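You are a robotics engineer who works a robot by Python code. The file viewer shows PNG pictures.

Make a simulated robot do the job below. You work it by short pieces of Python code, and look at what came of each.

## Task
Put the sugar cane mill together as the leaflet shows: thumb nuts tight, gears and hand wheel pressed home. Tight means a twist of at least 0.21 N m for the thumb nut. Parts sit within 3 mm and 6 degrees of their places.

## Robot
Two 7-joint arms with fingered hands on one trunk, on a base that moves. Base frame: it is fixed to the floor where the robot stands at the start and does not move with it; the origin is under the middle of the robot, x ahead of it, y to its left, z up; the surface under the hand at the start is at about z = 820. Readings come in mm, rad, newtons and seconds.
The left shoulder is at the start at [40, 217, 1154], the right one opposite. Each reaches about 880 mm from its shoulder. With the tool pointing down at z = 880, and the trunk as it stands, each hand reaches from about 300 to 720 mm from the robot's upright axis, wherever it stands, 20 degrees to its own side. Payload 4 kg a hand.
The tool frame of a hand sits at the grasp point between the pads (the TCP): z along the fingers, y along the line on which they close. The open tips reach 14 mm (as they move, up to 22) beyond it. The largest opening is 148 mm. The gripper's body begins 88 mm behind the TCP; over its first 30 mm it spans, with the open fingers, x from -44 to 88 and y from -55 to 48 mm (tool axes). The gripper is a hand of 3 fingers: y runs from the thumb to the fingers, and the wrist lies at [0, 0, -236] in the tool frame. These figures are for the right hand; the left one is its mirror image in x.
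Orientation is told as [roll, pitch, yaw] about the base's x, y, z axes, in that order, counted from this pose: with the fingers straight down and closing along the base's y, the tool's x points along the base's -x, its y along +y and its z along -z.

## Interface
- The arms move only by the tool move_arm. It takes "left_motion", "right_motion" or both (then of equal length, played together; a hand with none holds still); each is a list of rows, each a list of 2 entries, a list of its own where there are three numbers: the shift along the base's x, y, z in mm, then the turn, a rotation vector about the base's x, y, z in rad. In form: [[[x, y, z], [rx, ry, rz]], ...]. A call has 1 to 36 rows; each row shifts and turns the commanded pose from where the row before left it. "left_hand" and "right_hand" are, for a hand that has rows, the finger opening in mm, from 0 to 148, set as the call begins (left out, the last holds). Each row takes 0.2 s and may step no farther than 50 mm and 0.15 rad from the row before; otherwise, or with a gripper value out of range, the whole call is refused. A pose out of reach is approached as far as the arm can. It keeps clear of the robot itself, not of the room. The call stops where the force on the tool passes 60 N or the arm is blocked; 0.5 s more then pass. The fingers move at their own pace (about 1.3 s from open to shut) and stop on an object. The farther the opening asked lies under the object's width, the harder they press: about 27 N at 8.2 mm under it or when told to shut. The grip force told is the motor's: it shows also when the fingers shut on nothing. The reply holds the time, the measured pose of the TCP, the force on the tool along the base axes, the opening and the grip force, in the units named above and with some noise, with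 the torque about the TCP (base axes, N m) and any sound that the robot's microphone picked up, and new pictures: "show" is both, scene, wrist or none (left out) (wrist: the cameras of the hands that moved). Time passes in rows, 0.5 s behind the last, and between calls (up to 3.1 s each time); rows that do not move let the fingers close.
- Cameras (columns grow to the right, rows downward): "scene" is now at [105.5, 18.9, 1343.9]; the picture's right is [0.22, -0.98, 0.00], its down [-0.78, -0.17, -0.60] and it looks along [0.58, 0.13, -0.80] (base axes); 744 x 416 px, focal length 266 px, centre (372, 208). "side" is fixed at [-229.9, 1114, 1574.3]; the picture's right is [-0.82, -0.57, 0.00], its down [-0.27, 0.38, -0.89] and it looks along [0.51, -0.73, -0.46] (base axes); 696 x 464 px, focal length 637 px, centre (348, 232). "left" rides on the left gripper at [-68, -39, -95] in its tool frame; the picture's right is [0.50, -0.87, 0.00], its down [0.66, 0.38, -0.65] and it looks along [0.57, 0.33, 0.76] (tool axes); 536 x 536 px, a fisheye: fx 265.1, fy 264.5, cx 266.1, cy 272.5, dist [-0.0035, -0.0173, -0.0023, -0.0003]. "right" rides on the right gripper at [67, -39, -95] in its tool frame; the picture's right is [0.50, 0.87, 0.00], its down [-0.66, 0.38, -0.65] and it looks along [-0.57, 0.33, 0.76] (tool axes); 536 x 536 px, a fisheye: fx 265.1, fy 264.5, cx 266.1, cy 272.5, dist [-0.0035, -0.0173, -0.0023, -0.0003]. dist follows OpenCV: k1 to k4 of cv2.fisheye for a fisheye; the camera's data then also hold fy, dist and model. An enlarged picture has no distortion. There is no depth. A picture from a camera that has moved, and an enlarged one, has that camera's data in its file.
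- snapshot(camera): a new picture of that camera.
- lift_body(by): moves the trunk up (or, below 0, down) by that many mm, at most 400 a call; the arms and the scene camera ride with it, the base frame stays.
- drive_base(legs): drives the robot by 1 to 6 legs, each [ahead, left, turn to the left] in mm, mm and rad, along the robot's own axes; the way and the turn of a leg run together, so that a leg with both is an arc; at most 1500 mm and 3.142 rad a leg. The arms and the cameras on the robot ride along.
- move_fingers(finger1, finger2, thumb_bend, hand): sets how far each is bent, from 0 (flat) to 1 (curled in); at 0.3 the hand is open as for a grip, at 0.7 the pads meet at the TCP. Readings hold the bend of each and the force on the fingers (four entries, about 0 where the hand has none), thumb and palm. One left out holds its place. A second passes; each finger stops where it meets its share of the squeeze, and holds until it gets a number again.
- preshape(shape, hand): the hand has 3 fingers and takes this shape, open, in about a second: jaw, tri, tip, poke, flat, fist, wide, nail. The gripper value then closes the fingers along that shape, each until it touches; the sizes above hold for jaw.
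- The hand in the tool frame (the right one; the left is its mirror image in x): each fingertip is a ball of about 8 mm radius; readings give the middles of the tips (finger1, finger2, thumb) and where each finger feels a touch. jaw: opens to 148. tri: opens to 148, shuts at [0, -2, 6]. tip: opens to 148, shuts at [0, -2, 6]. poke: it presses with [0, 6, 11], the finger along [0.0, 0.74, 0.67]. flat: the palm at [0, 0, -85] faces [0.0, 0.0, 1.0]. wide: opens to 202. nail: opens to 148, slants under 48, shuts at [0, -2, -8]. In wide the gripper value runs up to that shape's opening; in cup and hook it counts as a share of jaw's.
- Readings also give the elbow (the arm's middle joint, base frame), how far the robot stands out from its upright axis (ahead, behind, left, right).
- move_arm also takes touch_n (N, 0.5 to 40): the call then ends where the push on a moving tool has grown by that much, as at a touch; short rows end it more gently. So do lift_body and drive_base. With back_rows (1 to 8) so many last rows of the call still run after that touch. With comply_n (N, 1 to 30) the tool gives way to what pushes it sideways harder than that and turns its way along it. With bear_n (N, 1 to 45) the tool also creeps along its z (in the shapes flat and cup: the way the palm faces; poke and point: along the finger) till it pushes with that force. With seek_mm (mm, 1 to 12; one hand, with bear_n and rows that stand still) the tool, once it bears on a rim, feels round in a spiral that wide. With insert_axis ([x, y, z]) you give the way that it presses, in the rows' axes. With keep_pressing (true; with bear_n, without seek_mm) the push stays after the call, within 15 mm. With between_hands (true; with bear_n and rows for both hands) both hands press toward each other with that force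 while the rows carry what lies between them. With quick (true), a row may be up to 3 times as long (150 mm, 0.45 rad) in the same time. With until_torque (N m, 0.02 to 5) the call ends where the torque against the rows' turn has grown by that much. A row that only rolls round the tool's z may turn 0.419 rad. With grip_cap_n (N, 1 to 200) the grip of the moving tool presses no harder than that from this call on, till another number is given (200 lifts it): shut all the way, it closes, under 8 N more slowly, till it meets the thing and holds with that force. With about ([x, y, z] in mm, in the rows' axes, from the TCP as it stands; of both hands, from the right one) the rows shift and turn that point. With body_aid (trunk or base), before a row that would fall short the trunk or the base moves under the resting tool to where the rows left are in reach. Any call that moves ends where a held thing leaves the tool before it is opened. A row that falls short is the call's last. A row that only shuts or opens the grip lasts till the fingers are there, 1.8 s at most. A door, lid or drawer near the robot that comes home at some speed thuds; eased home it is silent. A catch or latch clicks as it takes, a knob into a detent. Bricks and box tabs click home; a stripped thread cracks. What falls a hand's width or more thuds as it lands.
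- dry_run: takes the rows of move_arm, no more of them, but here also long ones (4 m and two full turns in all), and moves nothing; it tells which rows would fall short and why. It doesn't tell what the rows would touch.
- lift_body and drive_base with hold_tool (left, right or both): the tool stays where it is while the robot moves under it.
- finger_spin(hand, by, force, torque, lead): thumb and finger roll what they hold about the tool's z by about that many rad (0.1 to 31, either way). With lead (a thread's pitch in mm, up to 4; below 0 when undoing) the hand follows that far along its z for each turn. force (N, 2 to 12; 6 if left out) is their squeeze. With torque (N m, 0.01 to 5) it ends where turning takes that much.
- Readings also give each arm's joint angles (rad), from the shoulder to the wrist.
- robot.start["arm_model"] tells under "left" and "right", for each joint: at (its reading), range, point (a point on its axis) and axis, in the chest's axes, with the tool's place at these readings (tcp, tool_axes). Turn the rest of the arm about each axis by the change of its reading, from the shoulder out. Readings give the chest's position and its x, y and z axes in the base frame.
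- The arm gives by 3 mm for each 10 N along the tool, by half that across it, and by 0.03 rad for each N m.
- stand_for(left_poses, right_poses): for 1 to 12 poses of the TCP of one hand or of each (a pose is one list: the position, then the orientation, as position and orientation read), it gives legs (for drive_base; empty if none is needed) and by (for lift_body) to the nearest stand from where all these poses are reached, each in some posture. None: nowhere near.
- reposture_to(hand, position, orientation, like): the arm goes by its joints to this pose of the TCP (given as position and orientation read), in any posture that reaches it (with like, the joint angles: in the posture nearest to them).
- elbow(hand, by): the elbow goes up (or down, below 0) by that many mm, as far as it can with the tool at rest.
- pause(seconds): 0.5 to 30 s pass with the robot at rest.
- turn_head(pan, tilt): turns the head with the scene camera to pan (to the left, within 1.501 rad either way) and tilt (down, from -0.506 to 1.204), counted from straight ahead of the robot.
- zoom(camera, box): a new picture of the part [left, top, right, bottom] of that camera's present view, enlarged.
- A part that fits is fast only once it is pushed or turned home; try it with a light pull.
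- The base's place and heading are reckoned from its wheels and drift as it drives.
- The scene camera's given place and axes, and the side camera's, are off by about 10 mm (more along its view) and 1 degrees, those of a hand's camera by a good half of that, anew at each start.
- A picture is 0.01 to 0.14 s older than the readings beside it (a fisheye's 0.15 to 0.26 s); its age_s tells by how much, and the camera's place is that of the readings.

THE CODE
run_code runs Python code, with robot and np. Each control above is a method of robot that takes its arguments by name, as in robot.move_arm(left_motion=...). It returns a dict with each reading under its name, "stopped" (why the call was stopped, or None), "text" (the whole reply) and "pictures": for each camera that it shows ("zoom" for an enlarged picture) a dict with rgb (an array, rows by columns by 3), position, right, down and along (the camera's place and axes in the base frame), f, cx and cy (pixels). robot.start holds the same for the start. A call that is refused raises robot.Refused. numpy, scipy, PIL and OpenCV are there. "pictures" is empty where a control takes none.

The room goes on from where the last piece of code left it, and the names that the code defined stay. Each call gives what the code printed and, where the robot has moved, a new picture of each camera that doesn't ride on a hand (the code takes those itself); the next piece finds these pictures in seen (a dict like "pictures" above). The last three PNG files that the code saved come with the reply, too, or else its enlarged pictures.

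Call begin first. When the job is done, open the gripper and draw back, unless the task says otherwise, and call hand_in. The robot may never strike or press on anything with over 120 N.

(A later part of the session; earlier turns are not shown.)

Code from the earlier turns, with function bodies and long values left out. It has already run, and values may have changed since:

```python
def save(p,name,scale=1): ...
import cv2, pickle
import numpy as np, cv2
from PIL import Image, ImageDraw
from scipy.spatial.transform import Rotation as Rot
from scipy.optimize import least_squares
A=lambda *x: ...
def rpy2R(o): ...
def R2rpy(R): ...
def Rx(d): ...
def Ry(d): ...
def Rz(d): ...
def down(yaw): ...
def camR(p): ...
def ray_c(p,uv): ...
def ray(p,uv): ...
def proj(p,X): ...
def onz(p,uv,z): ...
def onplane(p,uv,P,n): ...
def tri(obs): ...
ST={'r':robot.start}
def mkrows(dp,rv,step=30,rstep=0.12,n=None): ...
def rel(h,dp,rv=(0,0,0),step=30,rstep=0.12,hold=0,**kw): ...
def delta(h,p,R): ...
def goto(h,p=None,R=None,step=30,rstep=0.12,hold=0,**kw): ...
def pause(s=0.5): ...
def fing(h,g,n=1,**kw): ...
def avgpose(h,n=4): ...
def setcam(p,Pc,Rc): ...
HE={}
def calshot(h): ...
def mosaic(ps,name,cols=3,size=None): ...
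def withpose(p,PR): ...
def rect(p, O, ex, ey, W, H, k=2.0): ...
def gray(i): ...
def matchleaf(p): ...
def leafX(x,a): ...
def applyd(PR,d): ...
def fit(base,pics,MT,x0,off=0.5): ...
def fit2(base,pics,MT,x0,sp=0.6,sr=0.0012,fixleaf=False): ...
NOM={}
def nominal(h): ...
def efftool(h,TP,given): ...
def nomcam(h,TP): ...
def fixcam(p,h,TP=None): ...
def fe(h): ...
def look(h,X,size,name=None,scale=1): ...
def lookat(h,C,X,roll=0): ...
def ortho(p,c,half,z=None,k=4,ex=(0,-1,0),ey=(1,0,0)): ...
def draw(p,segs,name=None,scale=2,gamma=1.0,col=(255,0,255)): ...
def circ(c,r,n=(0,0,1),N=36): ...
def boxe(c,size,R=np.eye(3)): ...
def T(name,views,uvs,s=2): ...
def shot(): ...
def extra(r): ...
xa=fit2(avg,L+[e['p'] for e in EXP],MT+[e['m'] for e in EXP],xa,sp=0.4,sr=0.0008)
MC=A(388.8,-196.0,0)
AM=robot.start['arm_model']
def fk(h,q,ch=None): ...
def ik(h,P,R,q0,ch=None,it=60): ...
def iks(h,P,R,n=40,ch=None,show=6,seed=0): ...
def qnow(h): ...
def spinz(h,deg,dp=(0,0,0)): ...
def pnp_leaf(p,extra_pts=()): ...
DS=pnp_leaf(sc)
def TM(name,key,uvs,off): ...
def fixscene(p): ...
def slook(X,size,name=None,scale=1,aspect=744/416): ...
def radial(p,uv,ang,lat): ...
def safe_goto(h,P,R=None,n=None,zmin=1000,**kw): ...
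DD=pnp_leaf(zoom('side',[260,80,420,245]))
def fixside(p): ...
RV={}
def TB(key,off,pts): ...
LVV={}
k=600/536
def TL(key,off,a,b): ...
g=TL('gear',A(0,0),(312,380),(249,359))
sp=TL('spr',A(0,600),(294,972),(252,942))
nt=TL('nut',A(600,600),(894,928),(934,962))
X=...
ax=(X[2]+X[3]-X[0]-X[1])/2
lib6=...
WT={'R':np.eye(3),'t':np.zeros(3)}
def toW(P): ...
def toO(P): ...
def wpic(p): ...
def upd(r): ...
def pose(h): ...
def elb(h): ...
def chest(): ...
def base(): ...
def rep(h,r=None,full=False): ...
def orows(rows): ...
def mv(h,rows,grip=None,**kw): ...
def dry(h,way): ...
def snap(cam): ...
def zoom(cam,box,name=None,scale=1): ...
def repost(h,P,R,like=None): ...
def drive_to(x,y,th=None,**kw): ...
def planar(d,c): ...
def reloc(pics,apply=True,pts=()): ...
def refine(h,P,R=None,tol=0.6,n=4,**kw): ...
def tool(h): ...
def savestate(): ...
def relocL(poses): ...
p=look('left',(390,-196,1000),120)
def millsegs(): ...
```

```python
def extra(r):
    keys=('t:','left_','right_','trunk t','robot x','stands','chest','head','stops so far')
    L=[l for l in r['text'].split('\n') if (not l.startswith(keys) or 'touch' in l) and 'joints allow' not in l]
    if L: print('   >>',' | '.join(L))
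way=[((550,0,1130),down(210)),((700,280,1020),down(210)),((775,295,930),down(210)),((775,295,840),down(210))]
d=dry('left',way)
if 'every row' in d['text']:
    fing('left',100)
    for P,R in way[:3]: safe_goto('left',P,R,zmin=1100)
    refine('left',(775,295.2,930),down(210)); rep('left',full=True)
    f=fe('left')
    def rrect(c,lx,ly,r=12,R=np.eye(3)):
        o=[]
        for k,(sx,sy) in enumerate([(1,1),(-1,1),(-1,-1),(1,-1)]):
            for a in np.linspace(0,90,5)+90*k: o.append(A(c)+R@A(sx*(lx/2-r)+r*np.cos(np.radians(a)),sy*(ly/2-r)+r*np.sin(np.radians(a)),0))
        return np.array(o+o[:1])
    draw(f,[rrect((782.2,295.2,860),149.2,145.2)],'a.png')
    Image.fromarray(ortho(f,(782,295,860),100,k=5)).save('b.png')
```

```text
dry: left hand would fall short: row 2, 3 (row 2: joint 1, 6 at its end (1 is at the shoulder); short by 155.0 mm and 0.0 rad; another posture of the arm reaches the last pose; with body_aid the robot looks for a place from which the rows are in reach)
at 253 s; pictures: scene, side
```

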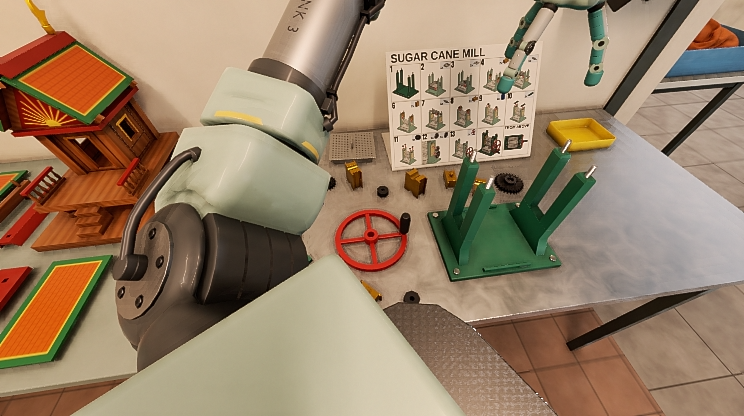

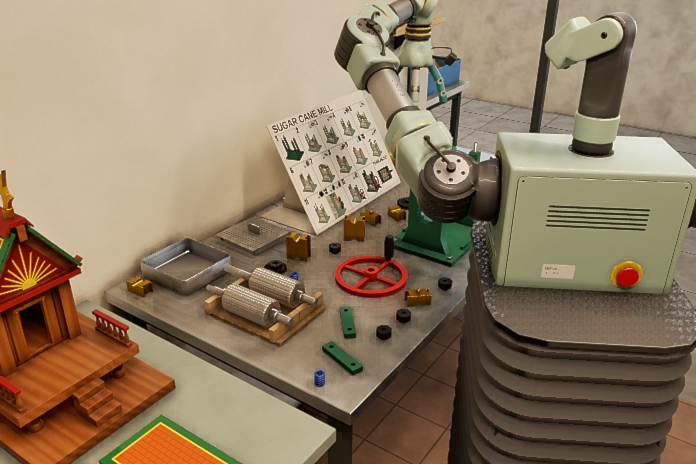

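```python
def sweep(h,P,R,n=80,ch=None,branch=None):
    rg=A(AM[h]['range']); rs=np.random.RandomState(1); out=[]
    for i in range(n):
        q,e=ik(h,P,R,rs.uniform(rg[:,0],rg[:,1]),ch,it=40)
        if e<3e-3:
            pts=fk(h,q,ch)[2]; S_,E_,W_=pts[1],pts[3],pts[5]; u=(W_-S_)/np.linalg.norm(W_-S_); up=A(0,0,1)-u*u[2]; up/=np.linalg.norm(up); lf=np.cross(up,u)
            sw=np.degrees(np.arctan2((E_-S_)@lf,(E_-S_)@up)); out.append((int(q[1]>1.57),int(q[5]>0),sw,q,E_,np.minimum(q-rg[:,0],rg[:,1]-q).min()))
    out.sort(key=lambda x:x[:3]); last=None
    for b1,b2,sw,q,E_,m in out:
        if last and last[:2]==(b1,b2) and sw-last[2]<12: continue
        last=(b1,b2,sw); print('  sh%d wr%d sw %4.0f'%(b1,b2,sw),q,E_.round(0),'m %.2f'%m)
    return out
for nm,P,R in [('tray',(775,295,840),down(210)),('tray up',(700,280,1000),down(180)),('sieve',(767,84,860),down(180)),('mill',(395,-196,860),down(30)),('mill up',(395,-196,1100),down(30)),('blk',(794,420,840),Ry(-48)@down(180))]:
    print(nm); sweep('left',P,R,60)
```

```text
.43  0.97  0.81  0.98  1.32 -2.62  0.02] [509. 284. 991.] m 0.24
  sh0 wr1 sw -171 [0.63 0.87 1.   0.98 1.87 2.64 0.77] [515. 239. 990.] m 0.22
  sh0 wr1 sw -139 [0.93 0.78 1.29 0.98 1.51 2.36 0.7 ] [ 527.  179. 1018.] m 0.50
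  sh0 wr1 sw  -60 [1.69 0.82 2.01 0.98 0.79 1.41 1.04] [ 550.  157. 1169.] m 0.55
  sh0 wr1 sw  113 [-0.07  1.29  0.39  0.98 -2.67  2.05  1.78] [ 506.  371. 1062.] m 0.20
  sh0 wr1 sw  145 [0.23 1.09 0.63 0.98 2.84 2.44 1.34] [ 505.  327. 1009.] m 0.02
  sh1 wr0 sw   -1 [-0.91  2.05 -0.62  0.98 -2.84 -1.03 -0.92] [ 544.  261. 1229.] m 0.02
  sh1 wr0 sw   28 [-0.64  1.87 -0.41  0.98  2.84 -1.12 -0.57] [ 534.  319. 1215.] m 0.02
  sh1 wr0 sw   42 [-0.5   1.78 -0.32  0.98  2.61 -1.23 -0.43] [ 528.  343. 1199.] m 0.25
  sh1 wr0 sw   68 [ 0.17  1.6  -0.58  0.98  2.27 -1.49 -0.21] [ 518.  373. 1155.] m 0.59
  sh1 wr1 sw  -26 [-1.13  2.18 -0.83  0.98  0.26  1.11  1.37] [ 550.  210. 1218.] m 0.02
  sh1 wr1 sw  -10 [-0.99  2.1  -0.7   0.98 -0.05  1.04  1.55] [ 547.  241. 1227.] m 0.16
  sh1 wr1 sw   65 [-0.03  1.62 -0.42  0.98 -1.69  1.46  2.07] [ 519.  371. 1159.] m 0.93
tray up
  sh0 wr0 sw  -89 [ 1.73  0.55  1.41  1.46 -1.02 -2.04 -1.86] [ 521.   68. 1207.] m 0.82
  sh0 wr0 sw  -49 [ 2.2   0.55  1.74  1.46 -1.81 -1.4  -1.96] [ 496.  111. 1325.] m 0.76
  sh0 wr0 sw  -31 [ 2.42  0.59  1.88  1.46 -2.18 -1.19 -1.84] [ 484.  156. 1363.] m 0.55
  sh0 wr0 sw  112 [-1.13  1.37  1.54  1.46  2.46 -2.55  0.17] [ 485.  428. 1135.] m 0.02
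  sh0 wr1 sw -119 [ 1.38  0.63  1.17  1.46  0.53  2.84 -0.66] [ 533.   93. 1112.] m 0.02
  sh0 wr1 sw  -68 [1.98 0.53 1.58 1.46 0.69 1.67 0.15] [ 509.   80. 1273.] m 0.93
  sh0 wr1 sw  -56 [2.12 0.54 1.68 1.46 0.6  1.49 0.3 ] [ 501.   98. 1307.] m 0.85
  sh0 wr1 sw   15 [ 2.95  0.81  2.2   1.46 -0.62  1.07  1.4 ] [ 463.  298. 1382.] m 0.02
  sh0 wr1 sw  112 [-1.09  1.37  1.5   1.46 -2.77  2.58  1.24] [ 486.  427. 1133.] m 0.07
  sh1 wr0 sw   -1 [-0.38  2.42 -1.04  1.46 -2.84 -1.03 -1.44] [ 468.  247. 1388.] m 0.02
  sh1 wr0 sw   30 [-0.01  2.24 -0.87  1.46  2.84 -1.18 -0.92] [ 460.  343. 1364.] m 0.02
  sh1 wr0 sw   65 [ 0.48  2.   -0.8   1.46  2.47 -1.62 -0.45] [ 463.  420. 1282.] m 0.39
  sh1 wr0 sw   78 [ 0.75  1.91 -0.86  1.46  2.41 -1.85 -0.29] [ 467.  435. 1240.] m 0.45
  sh1 wr0 sw   91 [ 1.1   1.83 -1.01  1.46  2.38 -2.08 -0.15] [ 473.  439. 1201.] m 0.48
  sh1 wr0 sw  106 [ 1.73  1.77 -1.41  1.46  2.42 -2.41  0.07] [ 482.  433. 1152.] m 0.44
  sh1 wr1 sw  -20 [-0.6   2.51 -1.17  1.46  0.12  1.1   0.83] [ 478.  188. 1378.] m 0.06
  sh1 wr1 sw   25 [-0.07  2.27 -0.89  1.46 -0.84  1.14  1.53] [ 460.  329. 1371.] m 0.29
  sh1 wr1 sw   95 [ 1.24  1.81 -1.09  1.46 -2.26  2.16  1.55] [ 475.  439. 1188.] m 0.61
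  sh1 wr1 sw  114 [ 2.16  1.77 -1.71  1.46 -2.84  2.64  1.18] [ 487.  424. 1127.] m 0.02
sieve
  sh0 wr0 sw -129 [ 1.18  0.45  1.15  0.99 -0.08 -2.31 -0.95] [ 495.   46. 1043.] m 0.56
  sh0 wr0 sw  -87 [ 1.5   0.4   1.69  0.99 -1.02 -1.76 -1.38] [ 497.   17. 1127.] m 0.80
  sh0 wr0 sw  -57 [ 1.72  0.47  2.07  0.99 -1.61 -1.41 -1.46] [ 507.   35. 1187.] m 0.50
  sh0 wr0 sw  -40 [ 1.84  0.54  2.29  0.99 -1.97 -1.24 -1.42] [ 515.   59. 1215.] m 0.28
  sh0 wr0 sw   54 [ 1.95  1.15 -2.55  0.99  2.47 -1.37 -0.47] [ 552.  234. 1193.] m 0.02
  sh0 wr0 sw   79 [ 1.54  1.25 -1.77  0.99  2.18 -1.65 -0.29] [ 552.  256. 1145.] m 0.68
  sh0 wr0 sw  102 [ 1.05  1.21 -0.93  0.99  1.98 -1.95 -0.16] [ 548.  257. 1095.] m 0.88
  sh0 wr0 sw  115 [ 0.89  1.14 -0.58  0.99  1.88 -2.12 -0.11] [ 543.  249. 1069.] m 0.74
  sh0 wr0 sw  129 [ 0.8   1.05 -0.27  0.99  1.77 -2.31 -0.06] [ 537.  234. 1043.] m 0.56
  sh0 wr0 sw  166 [ 0.81  0.78  0.32  0.99  1.44 -2.73 -0.04] [ 519.  170. 1001.] m 0.14
  sh0 wr1 sw -167 [0.92 0.62 0.66 0.99 1.72 2.74 0.48] [ 506.  115. 1000.] m 0.13
  sh0 wr1 sw -128 [1.18 0.44 1.17 0.99 1.36 2.29 0.5 ] [ 495.   44. 1045.] m 0.57
  sh0 wr1 sw  -62 [1.69 0.45 2.01 0.99 0.78 1.46 0.84] [ 506.   31. 1178.] m 0.56
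  sh0 wr1 sw   86 [ 1.38  1.25 -1.49  0.99 -2.1   1.74  1.82] [ 551.  259. 1129.] m 0.76
  sh0 wr1 sw  105 [ 1.01  1.2  -0.84  0.99 -2.5   1.99  1.68] [ 547.  256. 1089.] m 0.37
  sh0 wr1 sw  120 [ 0.84  1.11 -0.45  0.99 -2.84  2.19  1.51] [ 541.  244. 1059.] m 0.02
  sh1 wr0 sw   -1 [-1.11  2.37 -0.35  0.99 -2.84 -1.06 -1.07] [ 535.  134. 1244.] m 0.02
  sh1 wr0 sw   29 [-1.06  2.16  0.09  0.99  2.84 -1.16 -0.72] [ 547.  195. 1228.] m 0.02
  sh1 wr1 sw   45 [-1.12  2.05  0.4   1.   -1.28  1.29  1.88] [ 551.  222. 1207.] m 0.03
mill
  sh0 wr0 sw   68 [ 1.76  0.62 -2.05  1.76  2.06 -1.39 -1.66] [ 507.   38. 1199.] m 0.51
  sh0 wr0 sw  121 [ 1.03  0.56 -0.92  1.76  2.18 -2.55 -1.16] [ 482.   53. 1004.] m 0.31
  sh0 wr1 sw   49 [ 1.96  0.48 -2.41  1.76 -1.56  1.05  0.74] [ 477.   14. 1261.] m 0.16
  sh0 wr1 sw   70 [ 1.73  0.63 -2.01  1.76 -1.91  1.43  0.68] [ 509.   40. 1192.] m 0.55
  sh0 wr1 sw   90 [ 1.44  0.68 -1.57  1.76 -2.26  1.83  0.51] [ 517.   55. 1116.] m 0.60
  sh0 wr1 sw  111 [ 1.15  0.62 -1.12  1.76 -2.7   2.28  0.19] [ 499.   57. 1039.] m 0.16
mill up
  sh0 wr0 sw   78 [ 2.09  0.61 -1.8   1.61  2.66 -2.   -1.52] [ 488.   66. 1306.] m 0.20
  sh0 wr0 sw  104 [ 1.75  0.6  -1.26  1.61  2.82 -2.61 -1.  ] [ 502.   35. 1221.] m 0.04
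  sh0 wr1 sw   74 [ 2.15  0.6  -1.89  1.61 -1.73  1.93  0.32] [ 482.   69. 1319.] m 0.68
  sh0 wr1 sw   93 [ 1.9   0.63 -1.49  1.61 -2.13  2.31  0.19] [ 501.   50. 1257.] m 0.55
  sh0 wr1 sw  108 [ 1.7   0.59 -1.17  1.61 -2.64  2.77 -0.12] [ 501.   29. 1207.] m 0.10
  sh1 wr1 sw   83 [-1.12  2.52  1.45  1.61 -1.92  2.11  0.27] [ 494.   61. 1288.] m 0.03
blk
  sh0 wr0 sw -157 [ 0.34  0.59  1.63  1.56  0.67 -1.75 -1.71] [433. 245. 883.] m 0.93
  sh0 wr0 sw -141 [ 0.55  0.61  1.74  1.56  0.53 -1.77 -1.93] [463. 205. 911.] m 0.82
  sh0 wr0 sw -122 [ 0.8   0.66  1.86  1.56  0.34 -1.73 -2.21] [496. 172. 958.] m 0.71
  sh0 wr0 sw  -91 [ 1.2   0.78  2.02  1.56  0.01 -1.56 -2.68] [ 537.  159. 1054.] m 0.32
  sh0 wr0 sw  -72 [ 1.46  0.87  2.09  1.56 -0.18 -1.39 -2.98] [ 551.  176. 1116.] m 0.02
  sh0 wr0 sw  -52 [ 1.76  0.98  2.12  1.56 -0.35 -1.19  2.98] [ 555.  213. 1174.] m 0.02
  sh0 wr0 sw    0 [ 2.95  1.22  1.78  1.56 -0.52 -0.62  2.02] [ 507.  367. 1248.] m 0.02
  sh0 wr0 sw   91 [-1.13  0.91  1.03  1.56  0.96 -0.81 -0.58] [ 364.  519. 1054.] m 0.02
  sh0 wr0 sw  122 [-0.7   0.75  1.14  1.56  1.01 -1.15 -0.9 ] [348. 477. 957.] m 0.45
  sh0 wr0 sw  179 [ 0.03  0.59  1.47  1.56  0.84 -1.65 -1.43] [394. 317. 869.] m 0.95
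  sh0 wr1 sw -168 [0.21 0.59 1.57 1.56 2.84 1.72 0.5 ] [415. 275. 873.] m 0.02
  sh0 wr1 sw -125 [ 0.75  0.65  1.84  1.56  2.44  1.74 -0.09] [490. 177. 949.] m 0.42
  sh0 wr1 sw -110 [ 0.95  0.7   1.93  1.56  2.33  1.68 -0.27] [514. 161. 994.] m 0.53
  sh0 wr1 sw  -86 [ 1.27  0.8   2.04  1.56  2.21  1.52 -0.51] [ 542.  162. 1071.] m 0.52
  sh0 wr1 sw  -25 [ 2.29  1.13  2.05  1.56  2.16  0.89 -1.09] [ 539.  289. 1231.] m 0.52
  sh0 wr1 sw  130 [-0.59  0.72  1.18  1.56 -2.82  1.24  1.48] [349. 459. 935.] m 0.04
  sh1 wr0 sw  -38 [-1.13  2.08 -1.04  1.56 -0.45 -1.04  2.76] [ 550.  249. 1207.] m 0.02
  sh1 wr0 sw   14 [ 0.24  1.9  -1.58  1.56 -0.4  -0.5   1.65] [ 485.  409. 1243.] m 0.66
  sh1 wr0 sw   33 [ 0.84  1.94 -1.88  1.56 -0.   -0.4   0.95] [ 451.  461. 1217.] m 0.63
  sh1 wr0 sw   48 [ 1.23  2.   -2.03  1.56  0.41 -0.42  0.35] [ 424.  492. 1185.] m 0.53
  sh1 wr0 sw   70 [ 1.67  2.12 -2.12  1.56  0.79 -0.59 -0.24] [ 389.  518. 1123.] m 0.45
  sh1 wr1 sw  -38 [-1.13  2.08 -1.04  1.56  2.13  1.04 -0.95] [ 550.  249. 1207.] m 0.02
  sh1 wr1 sw  -10 [-0.5   1.95 -1.22  1.56  2.22  0.74 -1.27] [ 523.  334. 1245.] m 0.62
  sh1 wr1 sw   13 [ 0.22  1.9  -1.57  1.57  2.47  0.51 -1.72] [ 487.  407. 1244.] m 0.39
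  sh1 wr1 sw   30 [ 0.75  1.93 -1.84  1.56  2.84  0.41 -2.26] [ 457.  453. 1223.] m 0.02
  sh1 wr1 sw   57 [ 1.41  2.04 -2.08  1.56 -2.79  0.47  2.98] [ 410.  505. 1163.] m 0.02
  sh1 wr1 sw  117 [ 2.37  2.36 -2.02  1.56 -2.72  1.09  1.7 ] [349. 489. 973.] m 0.14
  sh1 wr1 sw  133 [ 2.59  2.43 -1.94  1.56 -2.84  1.27  1.44] [350. 452. 928.] m 0.02
at 253 s; pictures: none, as the robot has not moved
```

```python
fing('left',100)
safe_goto('left',(520,-50,1130),down(200),zmin=1150)
safe_goto('left',(560,100,1020),down(200),zmin=1150); rep('left',full=True)
upd(robot.elbow(hand='left',by=float(1180-elb('left')[2]))); rep('left',full=True)
way=[((700,280,980),down(210)),((775,295,930),down(210)),((775,295,840),down(210))]
d=dry('left',way)
```

```text
left pos [ 559.    98.2 1020.1] z [-0.  0. -1.] x [ 0.94  0.34 -0.  ] F [0.3, -0.2, -0.1] T [-0.01, 0.0, 0.03] gap 100.3 grip 0.1 stop: None
   tips [[-50.4, 28.5, 5.2], [49.8, 28.7, 5.4], [0.6, -57.7, 5.8]] ff [0.0, 0.0, 0.0, 0.0, 0.0, 0.1] bend [0.43, 0.43, 0.43] q [2.505, 1.534, -2.168, 2.028, -2.278, 2.365, 2.594] elb [ 521.  365. 1175.]
left pos [ 558.9   98.2 1019.8] z [ 0.  0. -1.] x [0.94 0.34 0.  ] F [0.2, -0.4, 0.7] T [-0.02, 0.0, 0.0] gap 100.3 grip 0.1 stop: None
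   tips [[-50.4, 28.5, 5.2], [49.8, 28.7, 5.4], [0.6, -57.7, 5.8]] ff [0.0, 0.0, 0.0, 0.0, 0.0, 0.1] bend [0.43, 0.43, 0.43] q [2.505, 1.534, -2.168, 2.028, -2.276, 2.365, 2.595] elb [ 521.  365. 1175.]
dry: every row is in reach
at 260 s; pictures: scene, side
```

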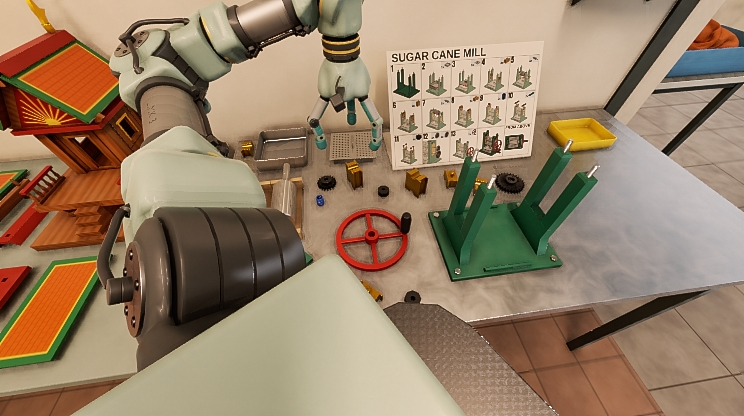

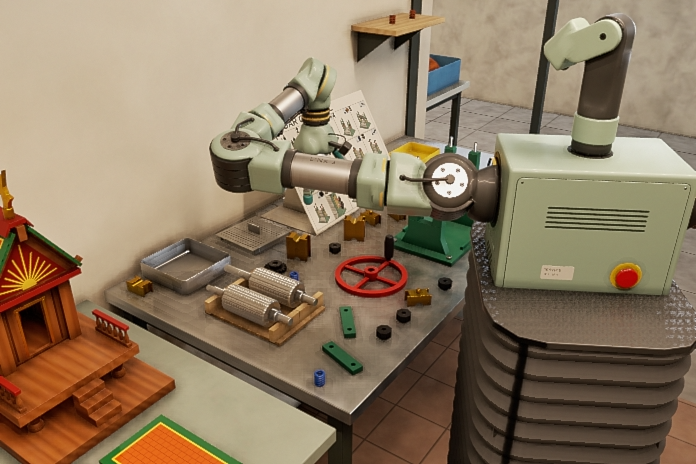

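```python
def rrect(c,lx,ly,r=12,R=np.eye(3)):
    o=[]
    for k,(sx,sy) in enumerate([(1,1),(-1,1),(-1,-1),(1,-1)]):
        for a in np.linspace(0,90,5)+90*k: o.append(A(c)+R@A(sx*(lx/2-r)+r*np.cos(np.radians(a)),sy*(ly/2-r)+r*np.sin(np.radians(a)),0))
    return np.array(o+o[:1])
for P,R in way[:2]: safe_goto('left',P,R,zmin=1080); rep('left',full=True)
refine('left',(775,295.2,930),down(210)); rep('left',full=True)
f=fe('left')
draw(f,[rrect((782.2,295.2,860),149.2,145.2)],'a.png')
Image.fromarray(ortho(f,(782,295,860),100,k=5)).save('b.png')
```

```text
>> the trunk leant on something, up to 5 N
left pos [703.  278.9 982.9] z [-0. -0. -1.] x [ 0.86  0.5  -0.  ] F [0.4, -0.5, 0.8] T [-0.01, 0.01, -0.01] gap 100.3 grip 0.1 stop: None
   tips [[-50.4, 28.5, 5.2], [49.8, 28.7, 5.4], [0.6, -57.7, 5.8]] ff [0.1, 0.0, 0.0, 0.0, 0.1, 0.0] bend [0.43, 0.43, 0.43] q [1.909, 1.794, -1.611, 1.477, -2.543, 2.346, 1.946] elb [ 482.  435. 1146.]
   >> the trunk leant on something, up to 4 N
left pos [774.3 298.2 928.5] z [ 0. -0. -1.] x [ 0.86  0.5  -0.  ] F [-0.1, -0.3, -0.2] T [0.03, 0.03, 0.0] gap 100.3 grip 0.0 stop: None
   tips [[-50.4, 28.5, 5.2], [49.8, 28.7, 5.4], [0.6, -57.7, 5.8]] ff [0.1, 0.0, 0.0, 0.0, 0.0, 0.0] bend [0.43, 0.43, 0.43] q [1.894, 1.646, -1.812, 1.047, -2.285, 1.99, 1.892] elb [ 510.  394. 1152.]
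   refine 3 [-0.3  -0.23  0.24] [ 0.22 -0.1  -0.1 ]
left pos [775.  295.7 930. ] z [-0. -0. -1.] x [ 0.87  0.5  -0.  ] F [0.37, -0.17, 0.02] T [0.0, -0.02, -0.02] gap 100.3 grip 0.2 stop: None
   tips [[-50.4, 28.5, 5.2], [49.8, 28.7, 5.4], [0.6, -57.7, 5.8]] ff [0.0, 0.0, 0.0, 0.0, 0.0, 0.0] bend [0.43, 0.43, 0.43] q [1.89, 1.644, -1.806, 1.047, -2.288, 1.995, 1.892] elb [ 512.  393. 1152.]
at 270 s; pictures: scene, side, a.png, b.png
```

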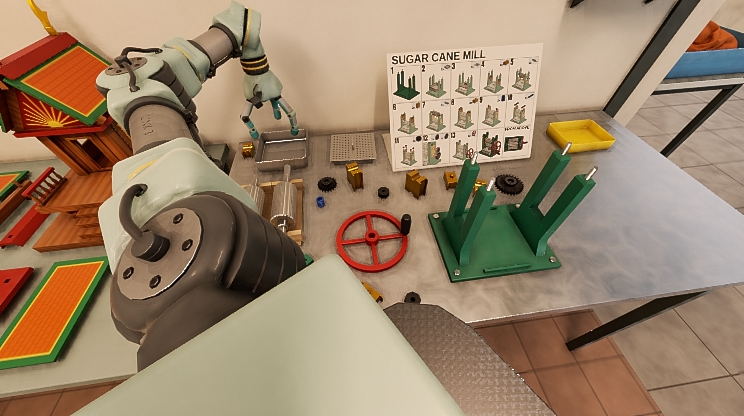

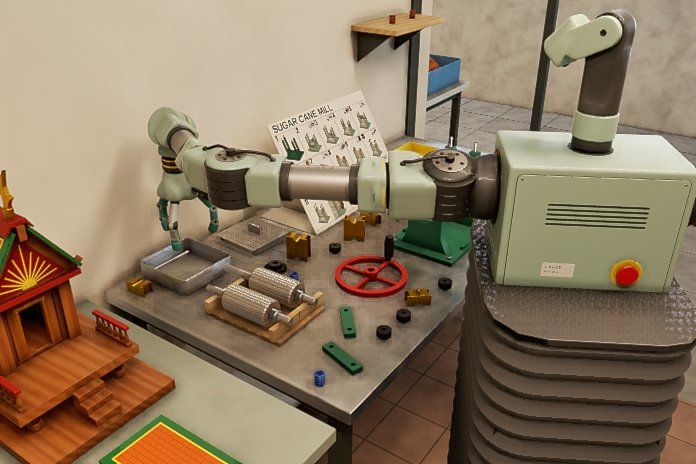

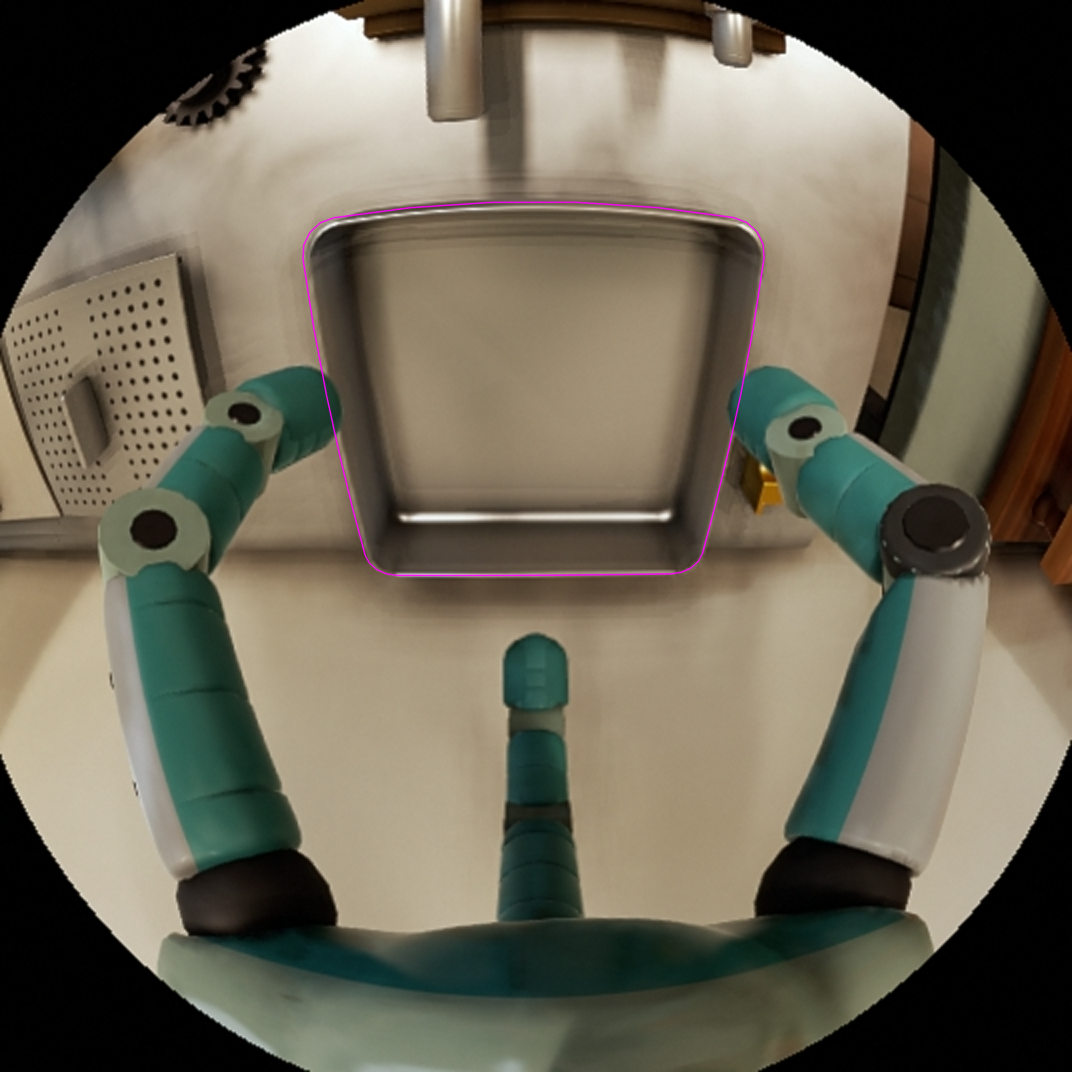

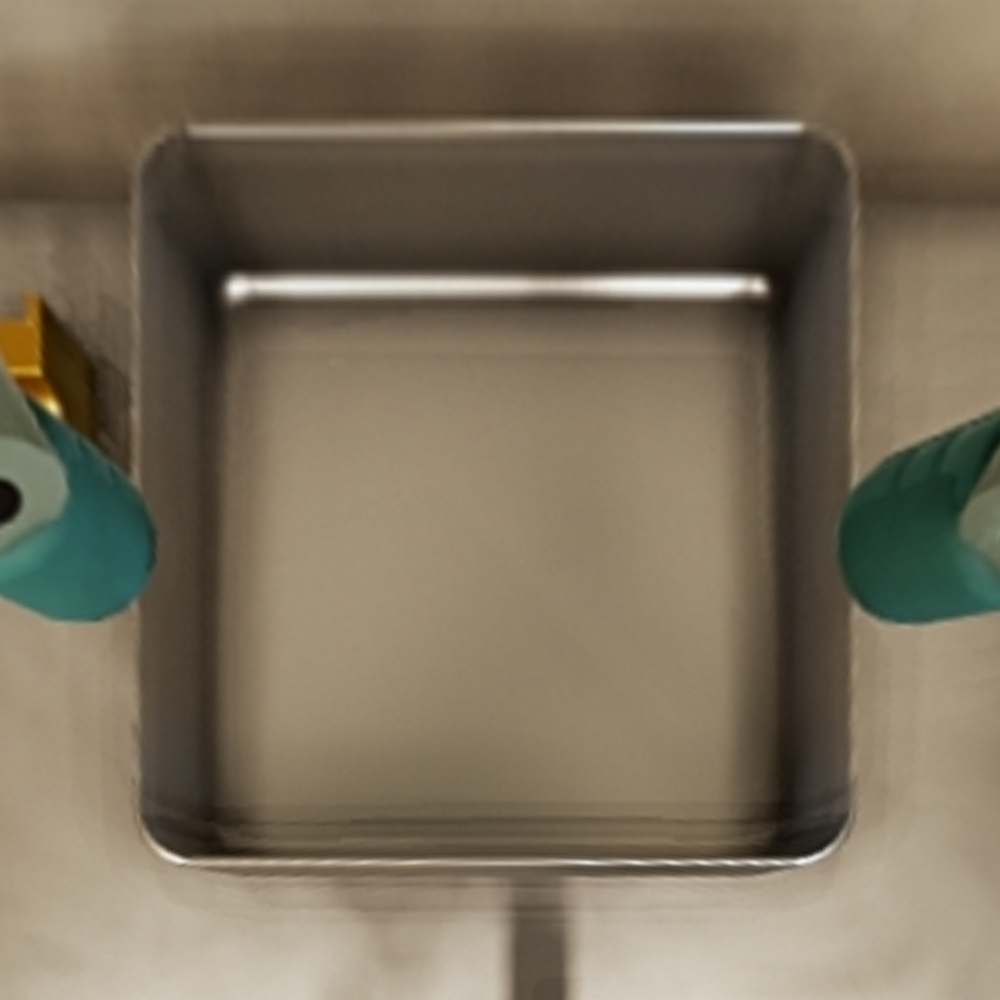

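```python
bx,by,bt=base(); drive_to(bx-18,by-8)
pause(); p=look('left',(730,-100,950),150,'a.png')
s=fixscene(zoom('scene',[380,30,550,180])); reloc([s],apply=False); print(base())
rep('left',full=True)
```

```text
base -34.7 135.6 -59.98 None
reloc [696] d [ 0.11 -0.17] yaw 0.013 resid [0.  0.  0.2]
(np.float64(-34.65854278881649), np.float64(135.62347184838518), np.float64(-1.0467788582733606))
left pos [757.  287.  929.6] z [-0. -0. -1.] x [ 0.87  0.5  -0.  ] F [0.09, 0.29, 0.51] T [-0.02, 0.05, 0.02] gap 100.3 grip 0.1 stop: None
   tips [[-50.4, 28.5, 5.2], [49.8, 28.7, 5.4], [0.6, -57.7, 5.8]] ff [0.0, 0.1, 0.0, 0.0, 0.1, 0.0] bend [0.43, 0.43, 0.43] q [1.89, 1.644, -1.806, 1.047, -2.288, 1.997, 1.892] elb [ 493.  383. 1152.]
at 272 s; pictures: scene, side, a.png
```

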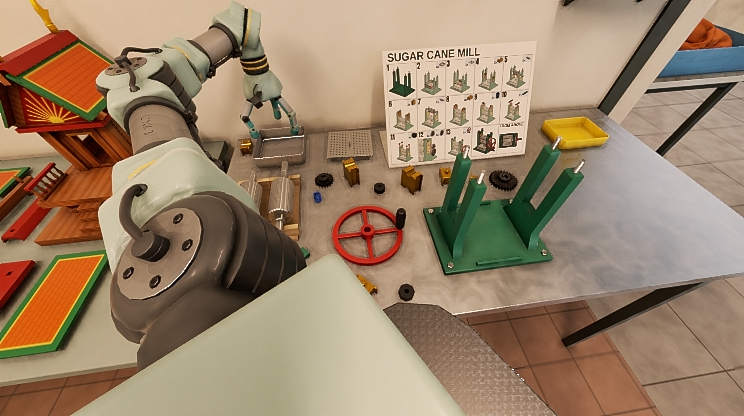

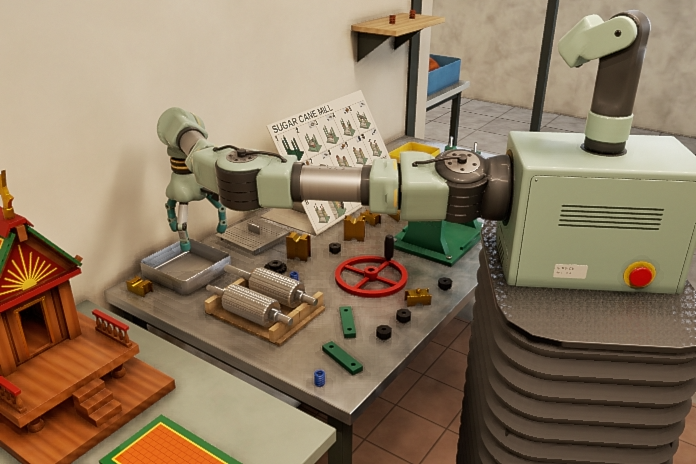

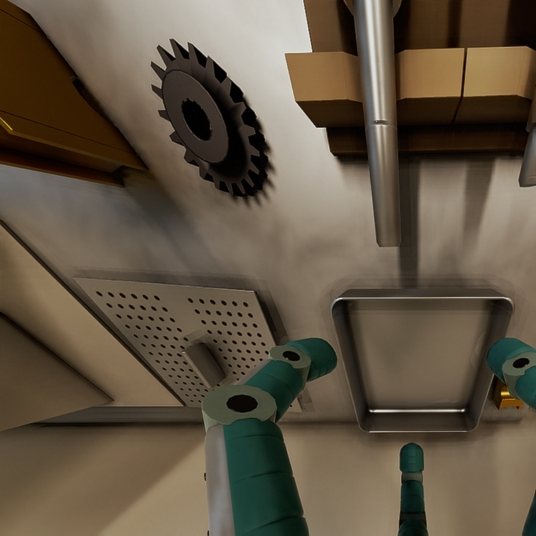

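```python
goto('left',(775.7,295.7,880),down(210)); refine('left',(775.7,295.7,870),down(210))
r=goto('left',(775.7,295.7,841),down(210),step=8,touch_n=4); rep('left',full=True)
for g in (116,122,128,134):
    r=fing('left',g); pause(); rep('left',full=True)
    if max(ST['r']['left_finger forces'])>4: break
save(fe('left'),'a.png',2)
```

```text
refine 3 [-0.35 -0.08 -0.13] [-0.27 -0.31  0.28]
left pos [778.  295.  840.4] z [ 0.    0.01 -1.  ] x [0.87 0.5  0.  ] F [0.0, 0.4, -0.9] T [-0.02, 0.0, 0.02] gap 100.3 grip 0.1 stop: None
   tips [[-50.4, 28.5, 5.2], [49.8, 28.7, 5.4], [0.6, -57.7, 5.8]] ff [0.1, 0.1, 0.0, 0.1, 0.1, 0.0] bend [0.43, 0.43, 0.43] q [1.639, 1.532, -2.025, 0.834, -1.756, 1.532, 1.955] elb [ 509.  353. 1149.]
   >> left_touch: [[-66.9, 43.7, -15.6], [70.0, 39.0, -14.3], -]
left pos [777.7 295.1 840.5] z [ 0.    0.01 -1.  ] x [0.87 0.5  0.  ] F [-0.04, 0.8, 0.06] T [0.0, 0.01, 0.0] gap 116.0 grip 0.1 stop: None
   tips [[-57.3, 32.7, 6.6], [58.1, 33.1, 5.2], [0.2, -66.1, 6.2]] ff [0.5, 0.5, 0.0, 0.0, 0.0, 0.1] bend [0.38, 0.38, 0.39] q [1.639, 1.534, -2.025, 0.834, -1.756, 1.532, 1.955] elb [ 509.  353. 1149.]
   >> left_touch: [[-67.1, 43.4, -15.0], [71.0, 40.2, -15.0], [3.6, -77.7, -16.4]]
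left pos [777.8 294.7 840.5] z [ 0.    0.01 -1.  ] x [0.87 0.5  0.  ] F [-0.06, -0.44, -0.08] T [0.0, 0.02, -0.01] gap 120.6 grip 0.1 stop: None
   tips [[-58.4, 33.5, 5.4], [59.2, 33.8, 6.2], [-0.3, -67.9, 5.6]] ff [3.7, 2.2, 0.0, 0.0, 4.2, 0.0] bend [0.38, 0.37, 0.38] q [1.639, 1.534, -2.025, 0.834, -1.754, 1.532, 1.955] elb [ 508.  351. 1150.]
at 284 s; pictures: scene, side, a.png
```

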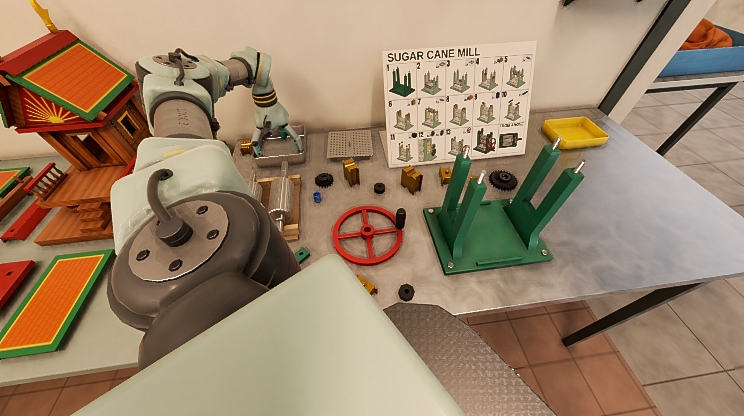

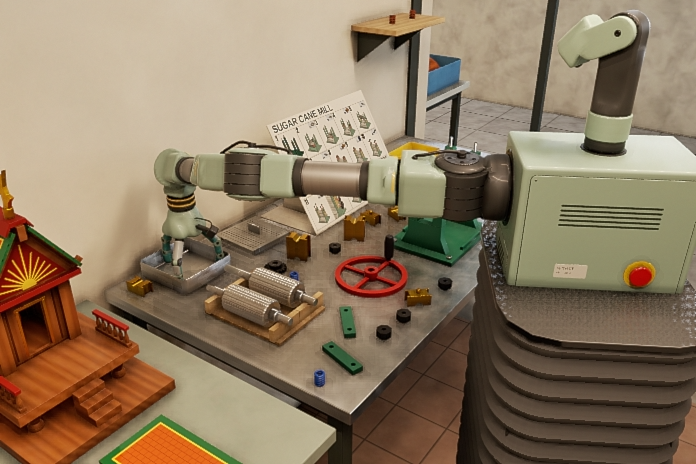

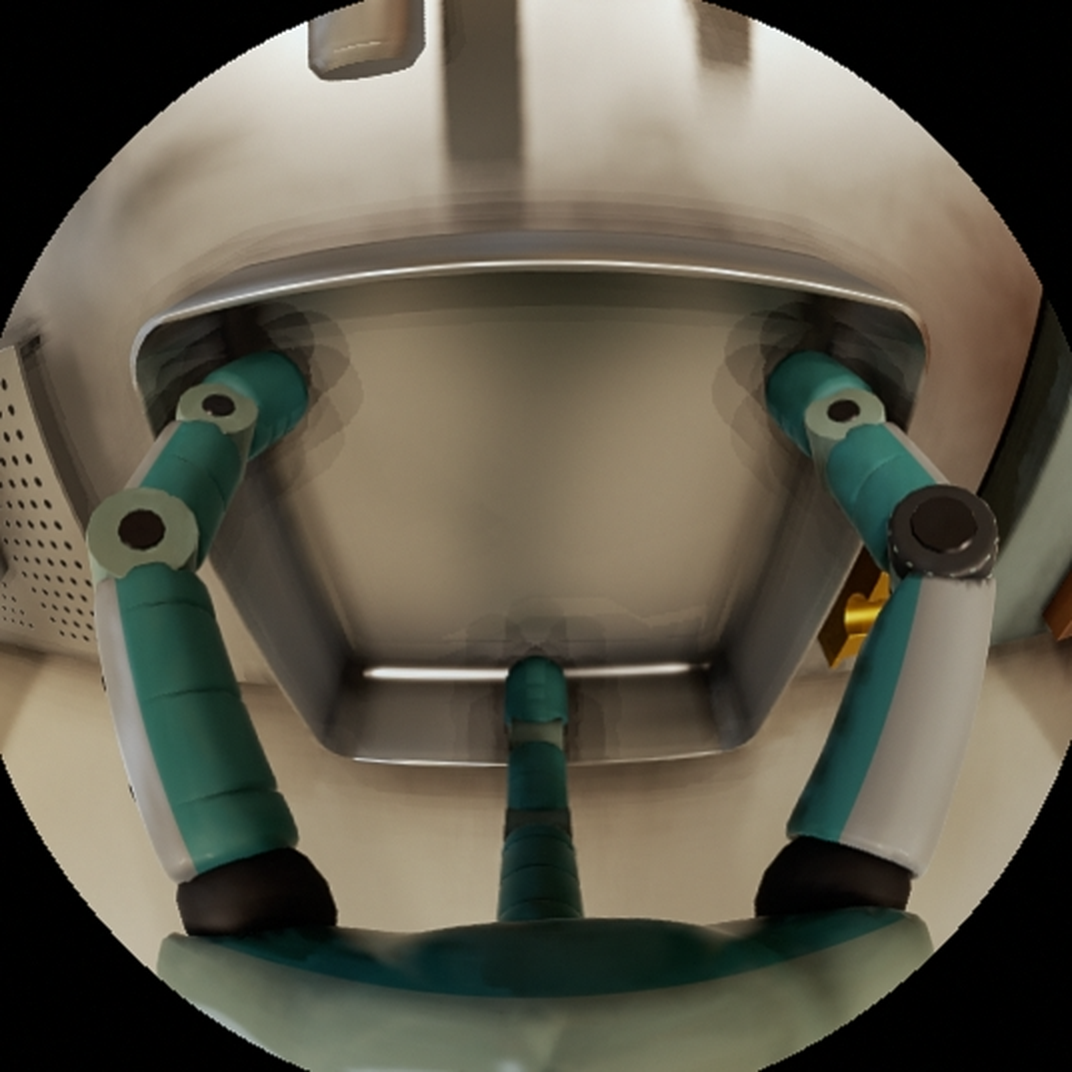

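```python
fing('left',112); rel('left',(0,0,-2.5),step=2,touch_n=3)
fing('left',122); fing('left',130); pause(); rep('left',full=True)
rel('left',(0,0,10),step=4); pause(1); rep('left',full=True)
p=fixside(zoom('side',[120,200,260,310],'a.png',1.5))
```

```text
>> stopped in row 1 (left hand): the held thing left the tool; the commanded pose is now the measured one
   >> left_touch: [[-58.2, 34.2, 14.7], -, -]
   >> left_touch: [[-67.2, 44.1, -15.1], -, [3.3, -77.4, -17.0]]
   >> left_touch: [[-66.8, 41.8, -13.7], [71.4, 39.9, -14.8], [3.9, -77.6, -16.3]]
left pos [775.  296.2 838. ] z [ 0.  0. -1.] x [0.87 0.49 0.  ] F [0.54, -0.76, 0.37] T [0.06, 0.03, 0.06] gap 126.7 grip 0.1 stop: None
   tips [[-60.4, 33.0, 7.4], [60.4, 35.5, 6.9], [-0.2, -70.2, 7.1]] ff [13.8, 7.2, 0.0, 0.0, 16.4, 0.1] bend [0.37, 0.36, 0.36] q [1.634, 1.536, -2.026, 0.838, -1.745, 1.524, 1.957] elb [ 508.  351. 1150.]
   >> left_touch: [[-67.1, 42.5, -15.6], [70.8, 41.5, -14.8], [4.3, -78.2, -15.9]]
left pos [776.1 294.9 847.8] z [ 0.  0. -1.] x [0.87 0.5  0.  ] F [-0.02, 0.18, -1.94] T [0.0, 0.05, -0.01] gap 126.2 grip 0.0 stop: None
   tips [[-61.0, 34.4, 6.8], [61.9, 36.0, 6.4], [0.0, -69.4, 5.3]] ff [23.7, 10.3, 0.1, 0.0, 26.1, 0.1] bend [0.36, 0.35, 0.37] q [1.662, 1.546, -2.004, 0.853, -1.805, 1.567, 1.955] elb [ 507.  356. 1150.]
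at 291 s; pictures: scene, side, a.png
```

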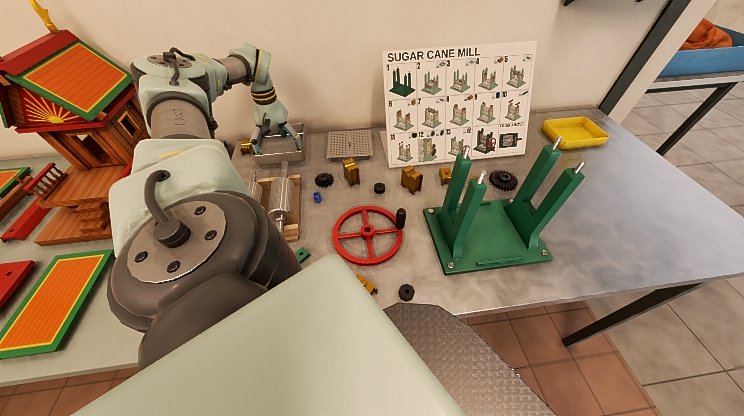

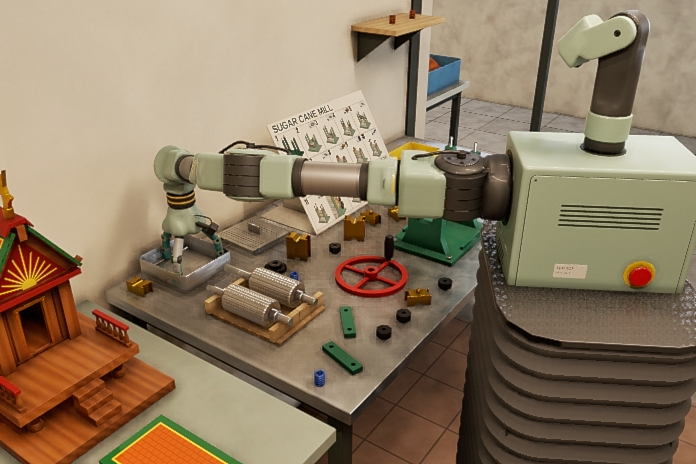

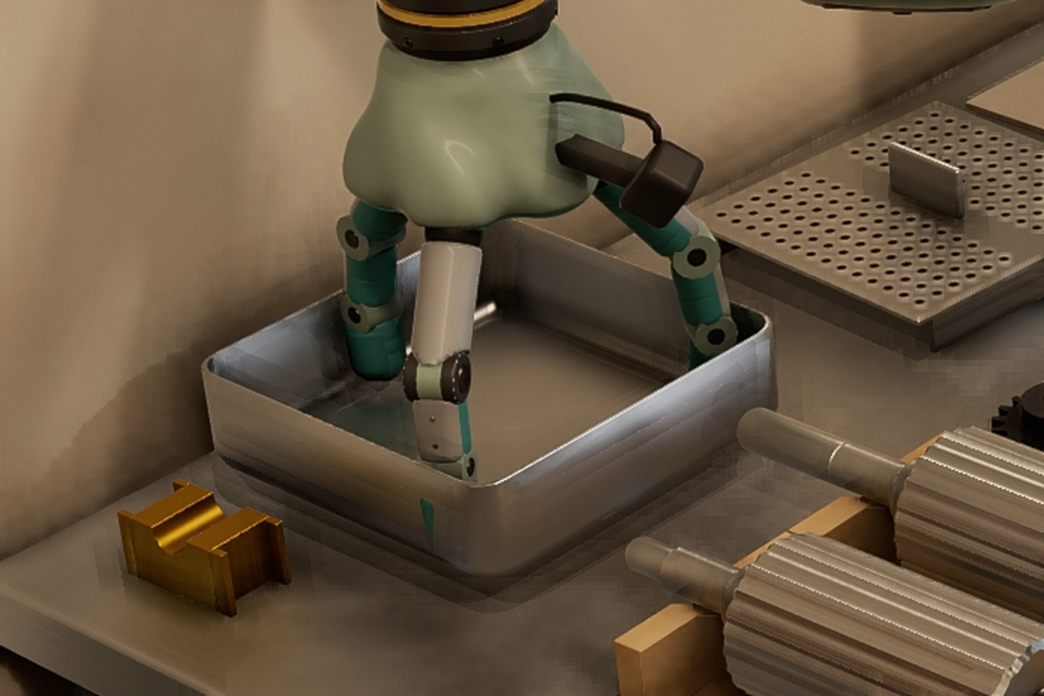

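```python
def extra(r):
    keys=('t:','left_','right_','trunk t','robot x','stands','chest','head','stops so far')
    L=[l for l in r['text'].split('\n') if not l.startswith(keys) and 'joints allow' not in l]
    if L: print('   >>',' | '.join(L))
def rep(h,r=None,full=False):
    r=r or ST['r']; P,R=pose(h)
    print(h,'pos',P.round(1),'z',R[:,2].round(3).tolist(),'x',R[:,0],'F',r.get(h+'_mean force',r[h+'_force']),'T',r[h+'_torque'],'gap',r[h+'_finger_gap'],'grip',r[h+'_grip_force'],'stop:',r['stopped'])
    if full: print('   tips',r[h+'_fingertips'],'ff',[r[h+'_finger forces'][i] for i in(0,1,4,5)],'bend',r[h+'_bend'],'touch',r.get(h+'_touch'),'\n   q',r[h+'_joint angles'],'elb',elb(h).round(0))
way=[((770,295,940),down(210)),((690,260,1000),down(210)),((570,130,1020),down(180)),((540,60,1050),down(100)),((520,0,1110),down(30)),((396,-196,1110),down(30)),((396,-196,853),down(30))]
d=dry('left',way)
if 'every row' in d['text']:
    for P,R in way[:6]:
        r=safe_goto('left',P,R,zmin=1080,step=20,rstep=0.1); rep('left')
        if r['stopped']: break
    pause(); rep('left',full=True); f=fe('left'); draw(f,millsegs(),'a.png')
```

```text
dry: every row is in reach
left pos [770.8 296.2 938.7] z [-0.001, -0.008, -1.0] x [ 0.86  0.5  -0.  ] F [0.2, -0.3, -2.0] T [-0.01, 0.02, 0.0] gap 125.6 grip 0.2 stop: None
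left pos [ 688.8  263.  1003. ] z [-0.0, 0.004, -1.0] x [0.87 0.5  0.  ] F [-0.5, 0.2, 0.5] T [0.02, 0.01, 0.01] gap 125.5 grip 0.0 stop: None
left pos [ 571.6  131.5 1019.7] z [-0.003, 0.002, -1.0] x [ 1. -0. -0.] F [-0.1, 0.1, 0.7] T [0.02, 0.03, 0.03] gap 128.6 grip 0.1 stop: None
left pos [ 540.8   59.7 1049.7] z [-0.0, 0.001, -1.0] x [ 0.18 -0.98 -0.  ] F [-1.0, 0.2, -0.4] T [0.01, 0.05, 0.01] gap 128.6 grip 0.1 stop: None
left pos [ 520.4   -1.6 1107.7] z [0.002, 0.0, -1.0] x [-0.87 -0.49 -0.  ] F [-0.7, -0.2, 0.0] T [0.01, 0.02, 0.01] gap 128.6 grip 0.1 stop: None
left pos [ 396.6 -196.2 1109.6] z [0.0, 0.001, -1.0] x [-0.87 -0.5  -0.  ] F [0.3, 0.1, 0.1] T [0.01, 0.02, -0.01] gap 128.6 grip 0.1 stop: None
left pos [ 396.5 -196.2 1109.7] z [0.0, 0.001, -1.0] x [-0.87 -0.5  -0.  ] F [0.24, -0.12, 0.12] T [-0.03, 0.01, -0.01] gap 128.6 grip 0.1 stop: None
   tips [[-63.1, 37.0, 6.3], [63.5, 35.6, 6.2], [0.8, -73.5, 6.0]] ff [0.0, 0.1, 0.0, 0.1] bend [0.35, 0.35, 0.35] touch None 
   q [1.883, 0.66, -1.429, 1.6, -2.231, 2.423, 0.075] elb [ 490.   52. 1254.]
at 314 s; pictures: scene, side, a.png
```

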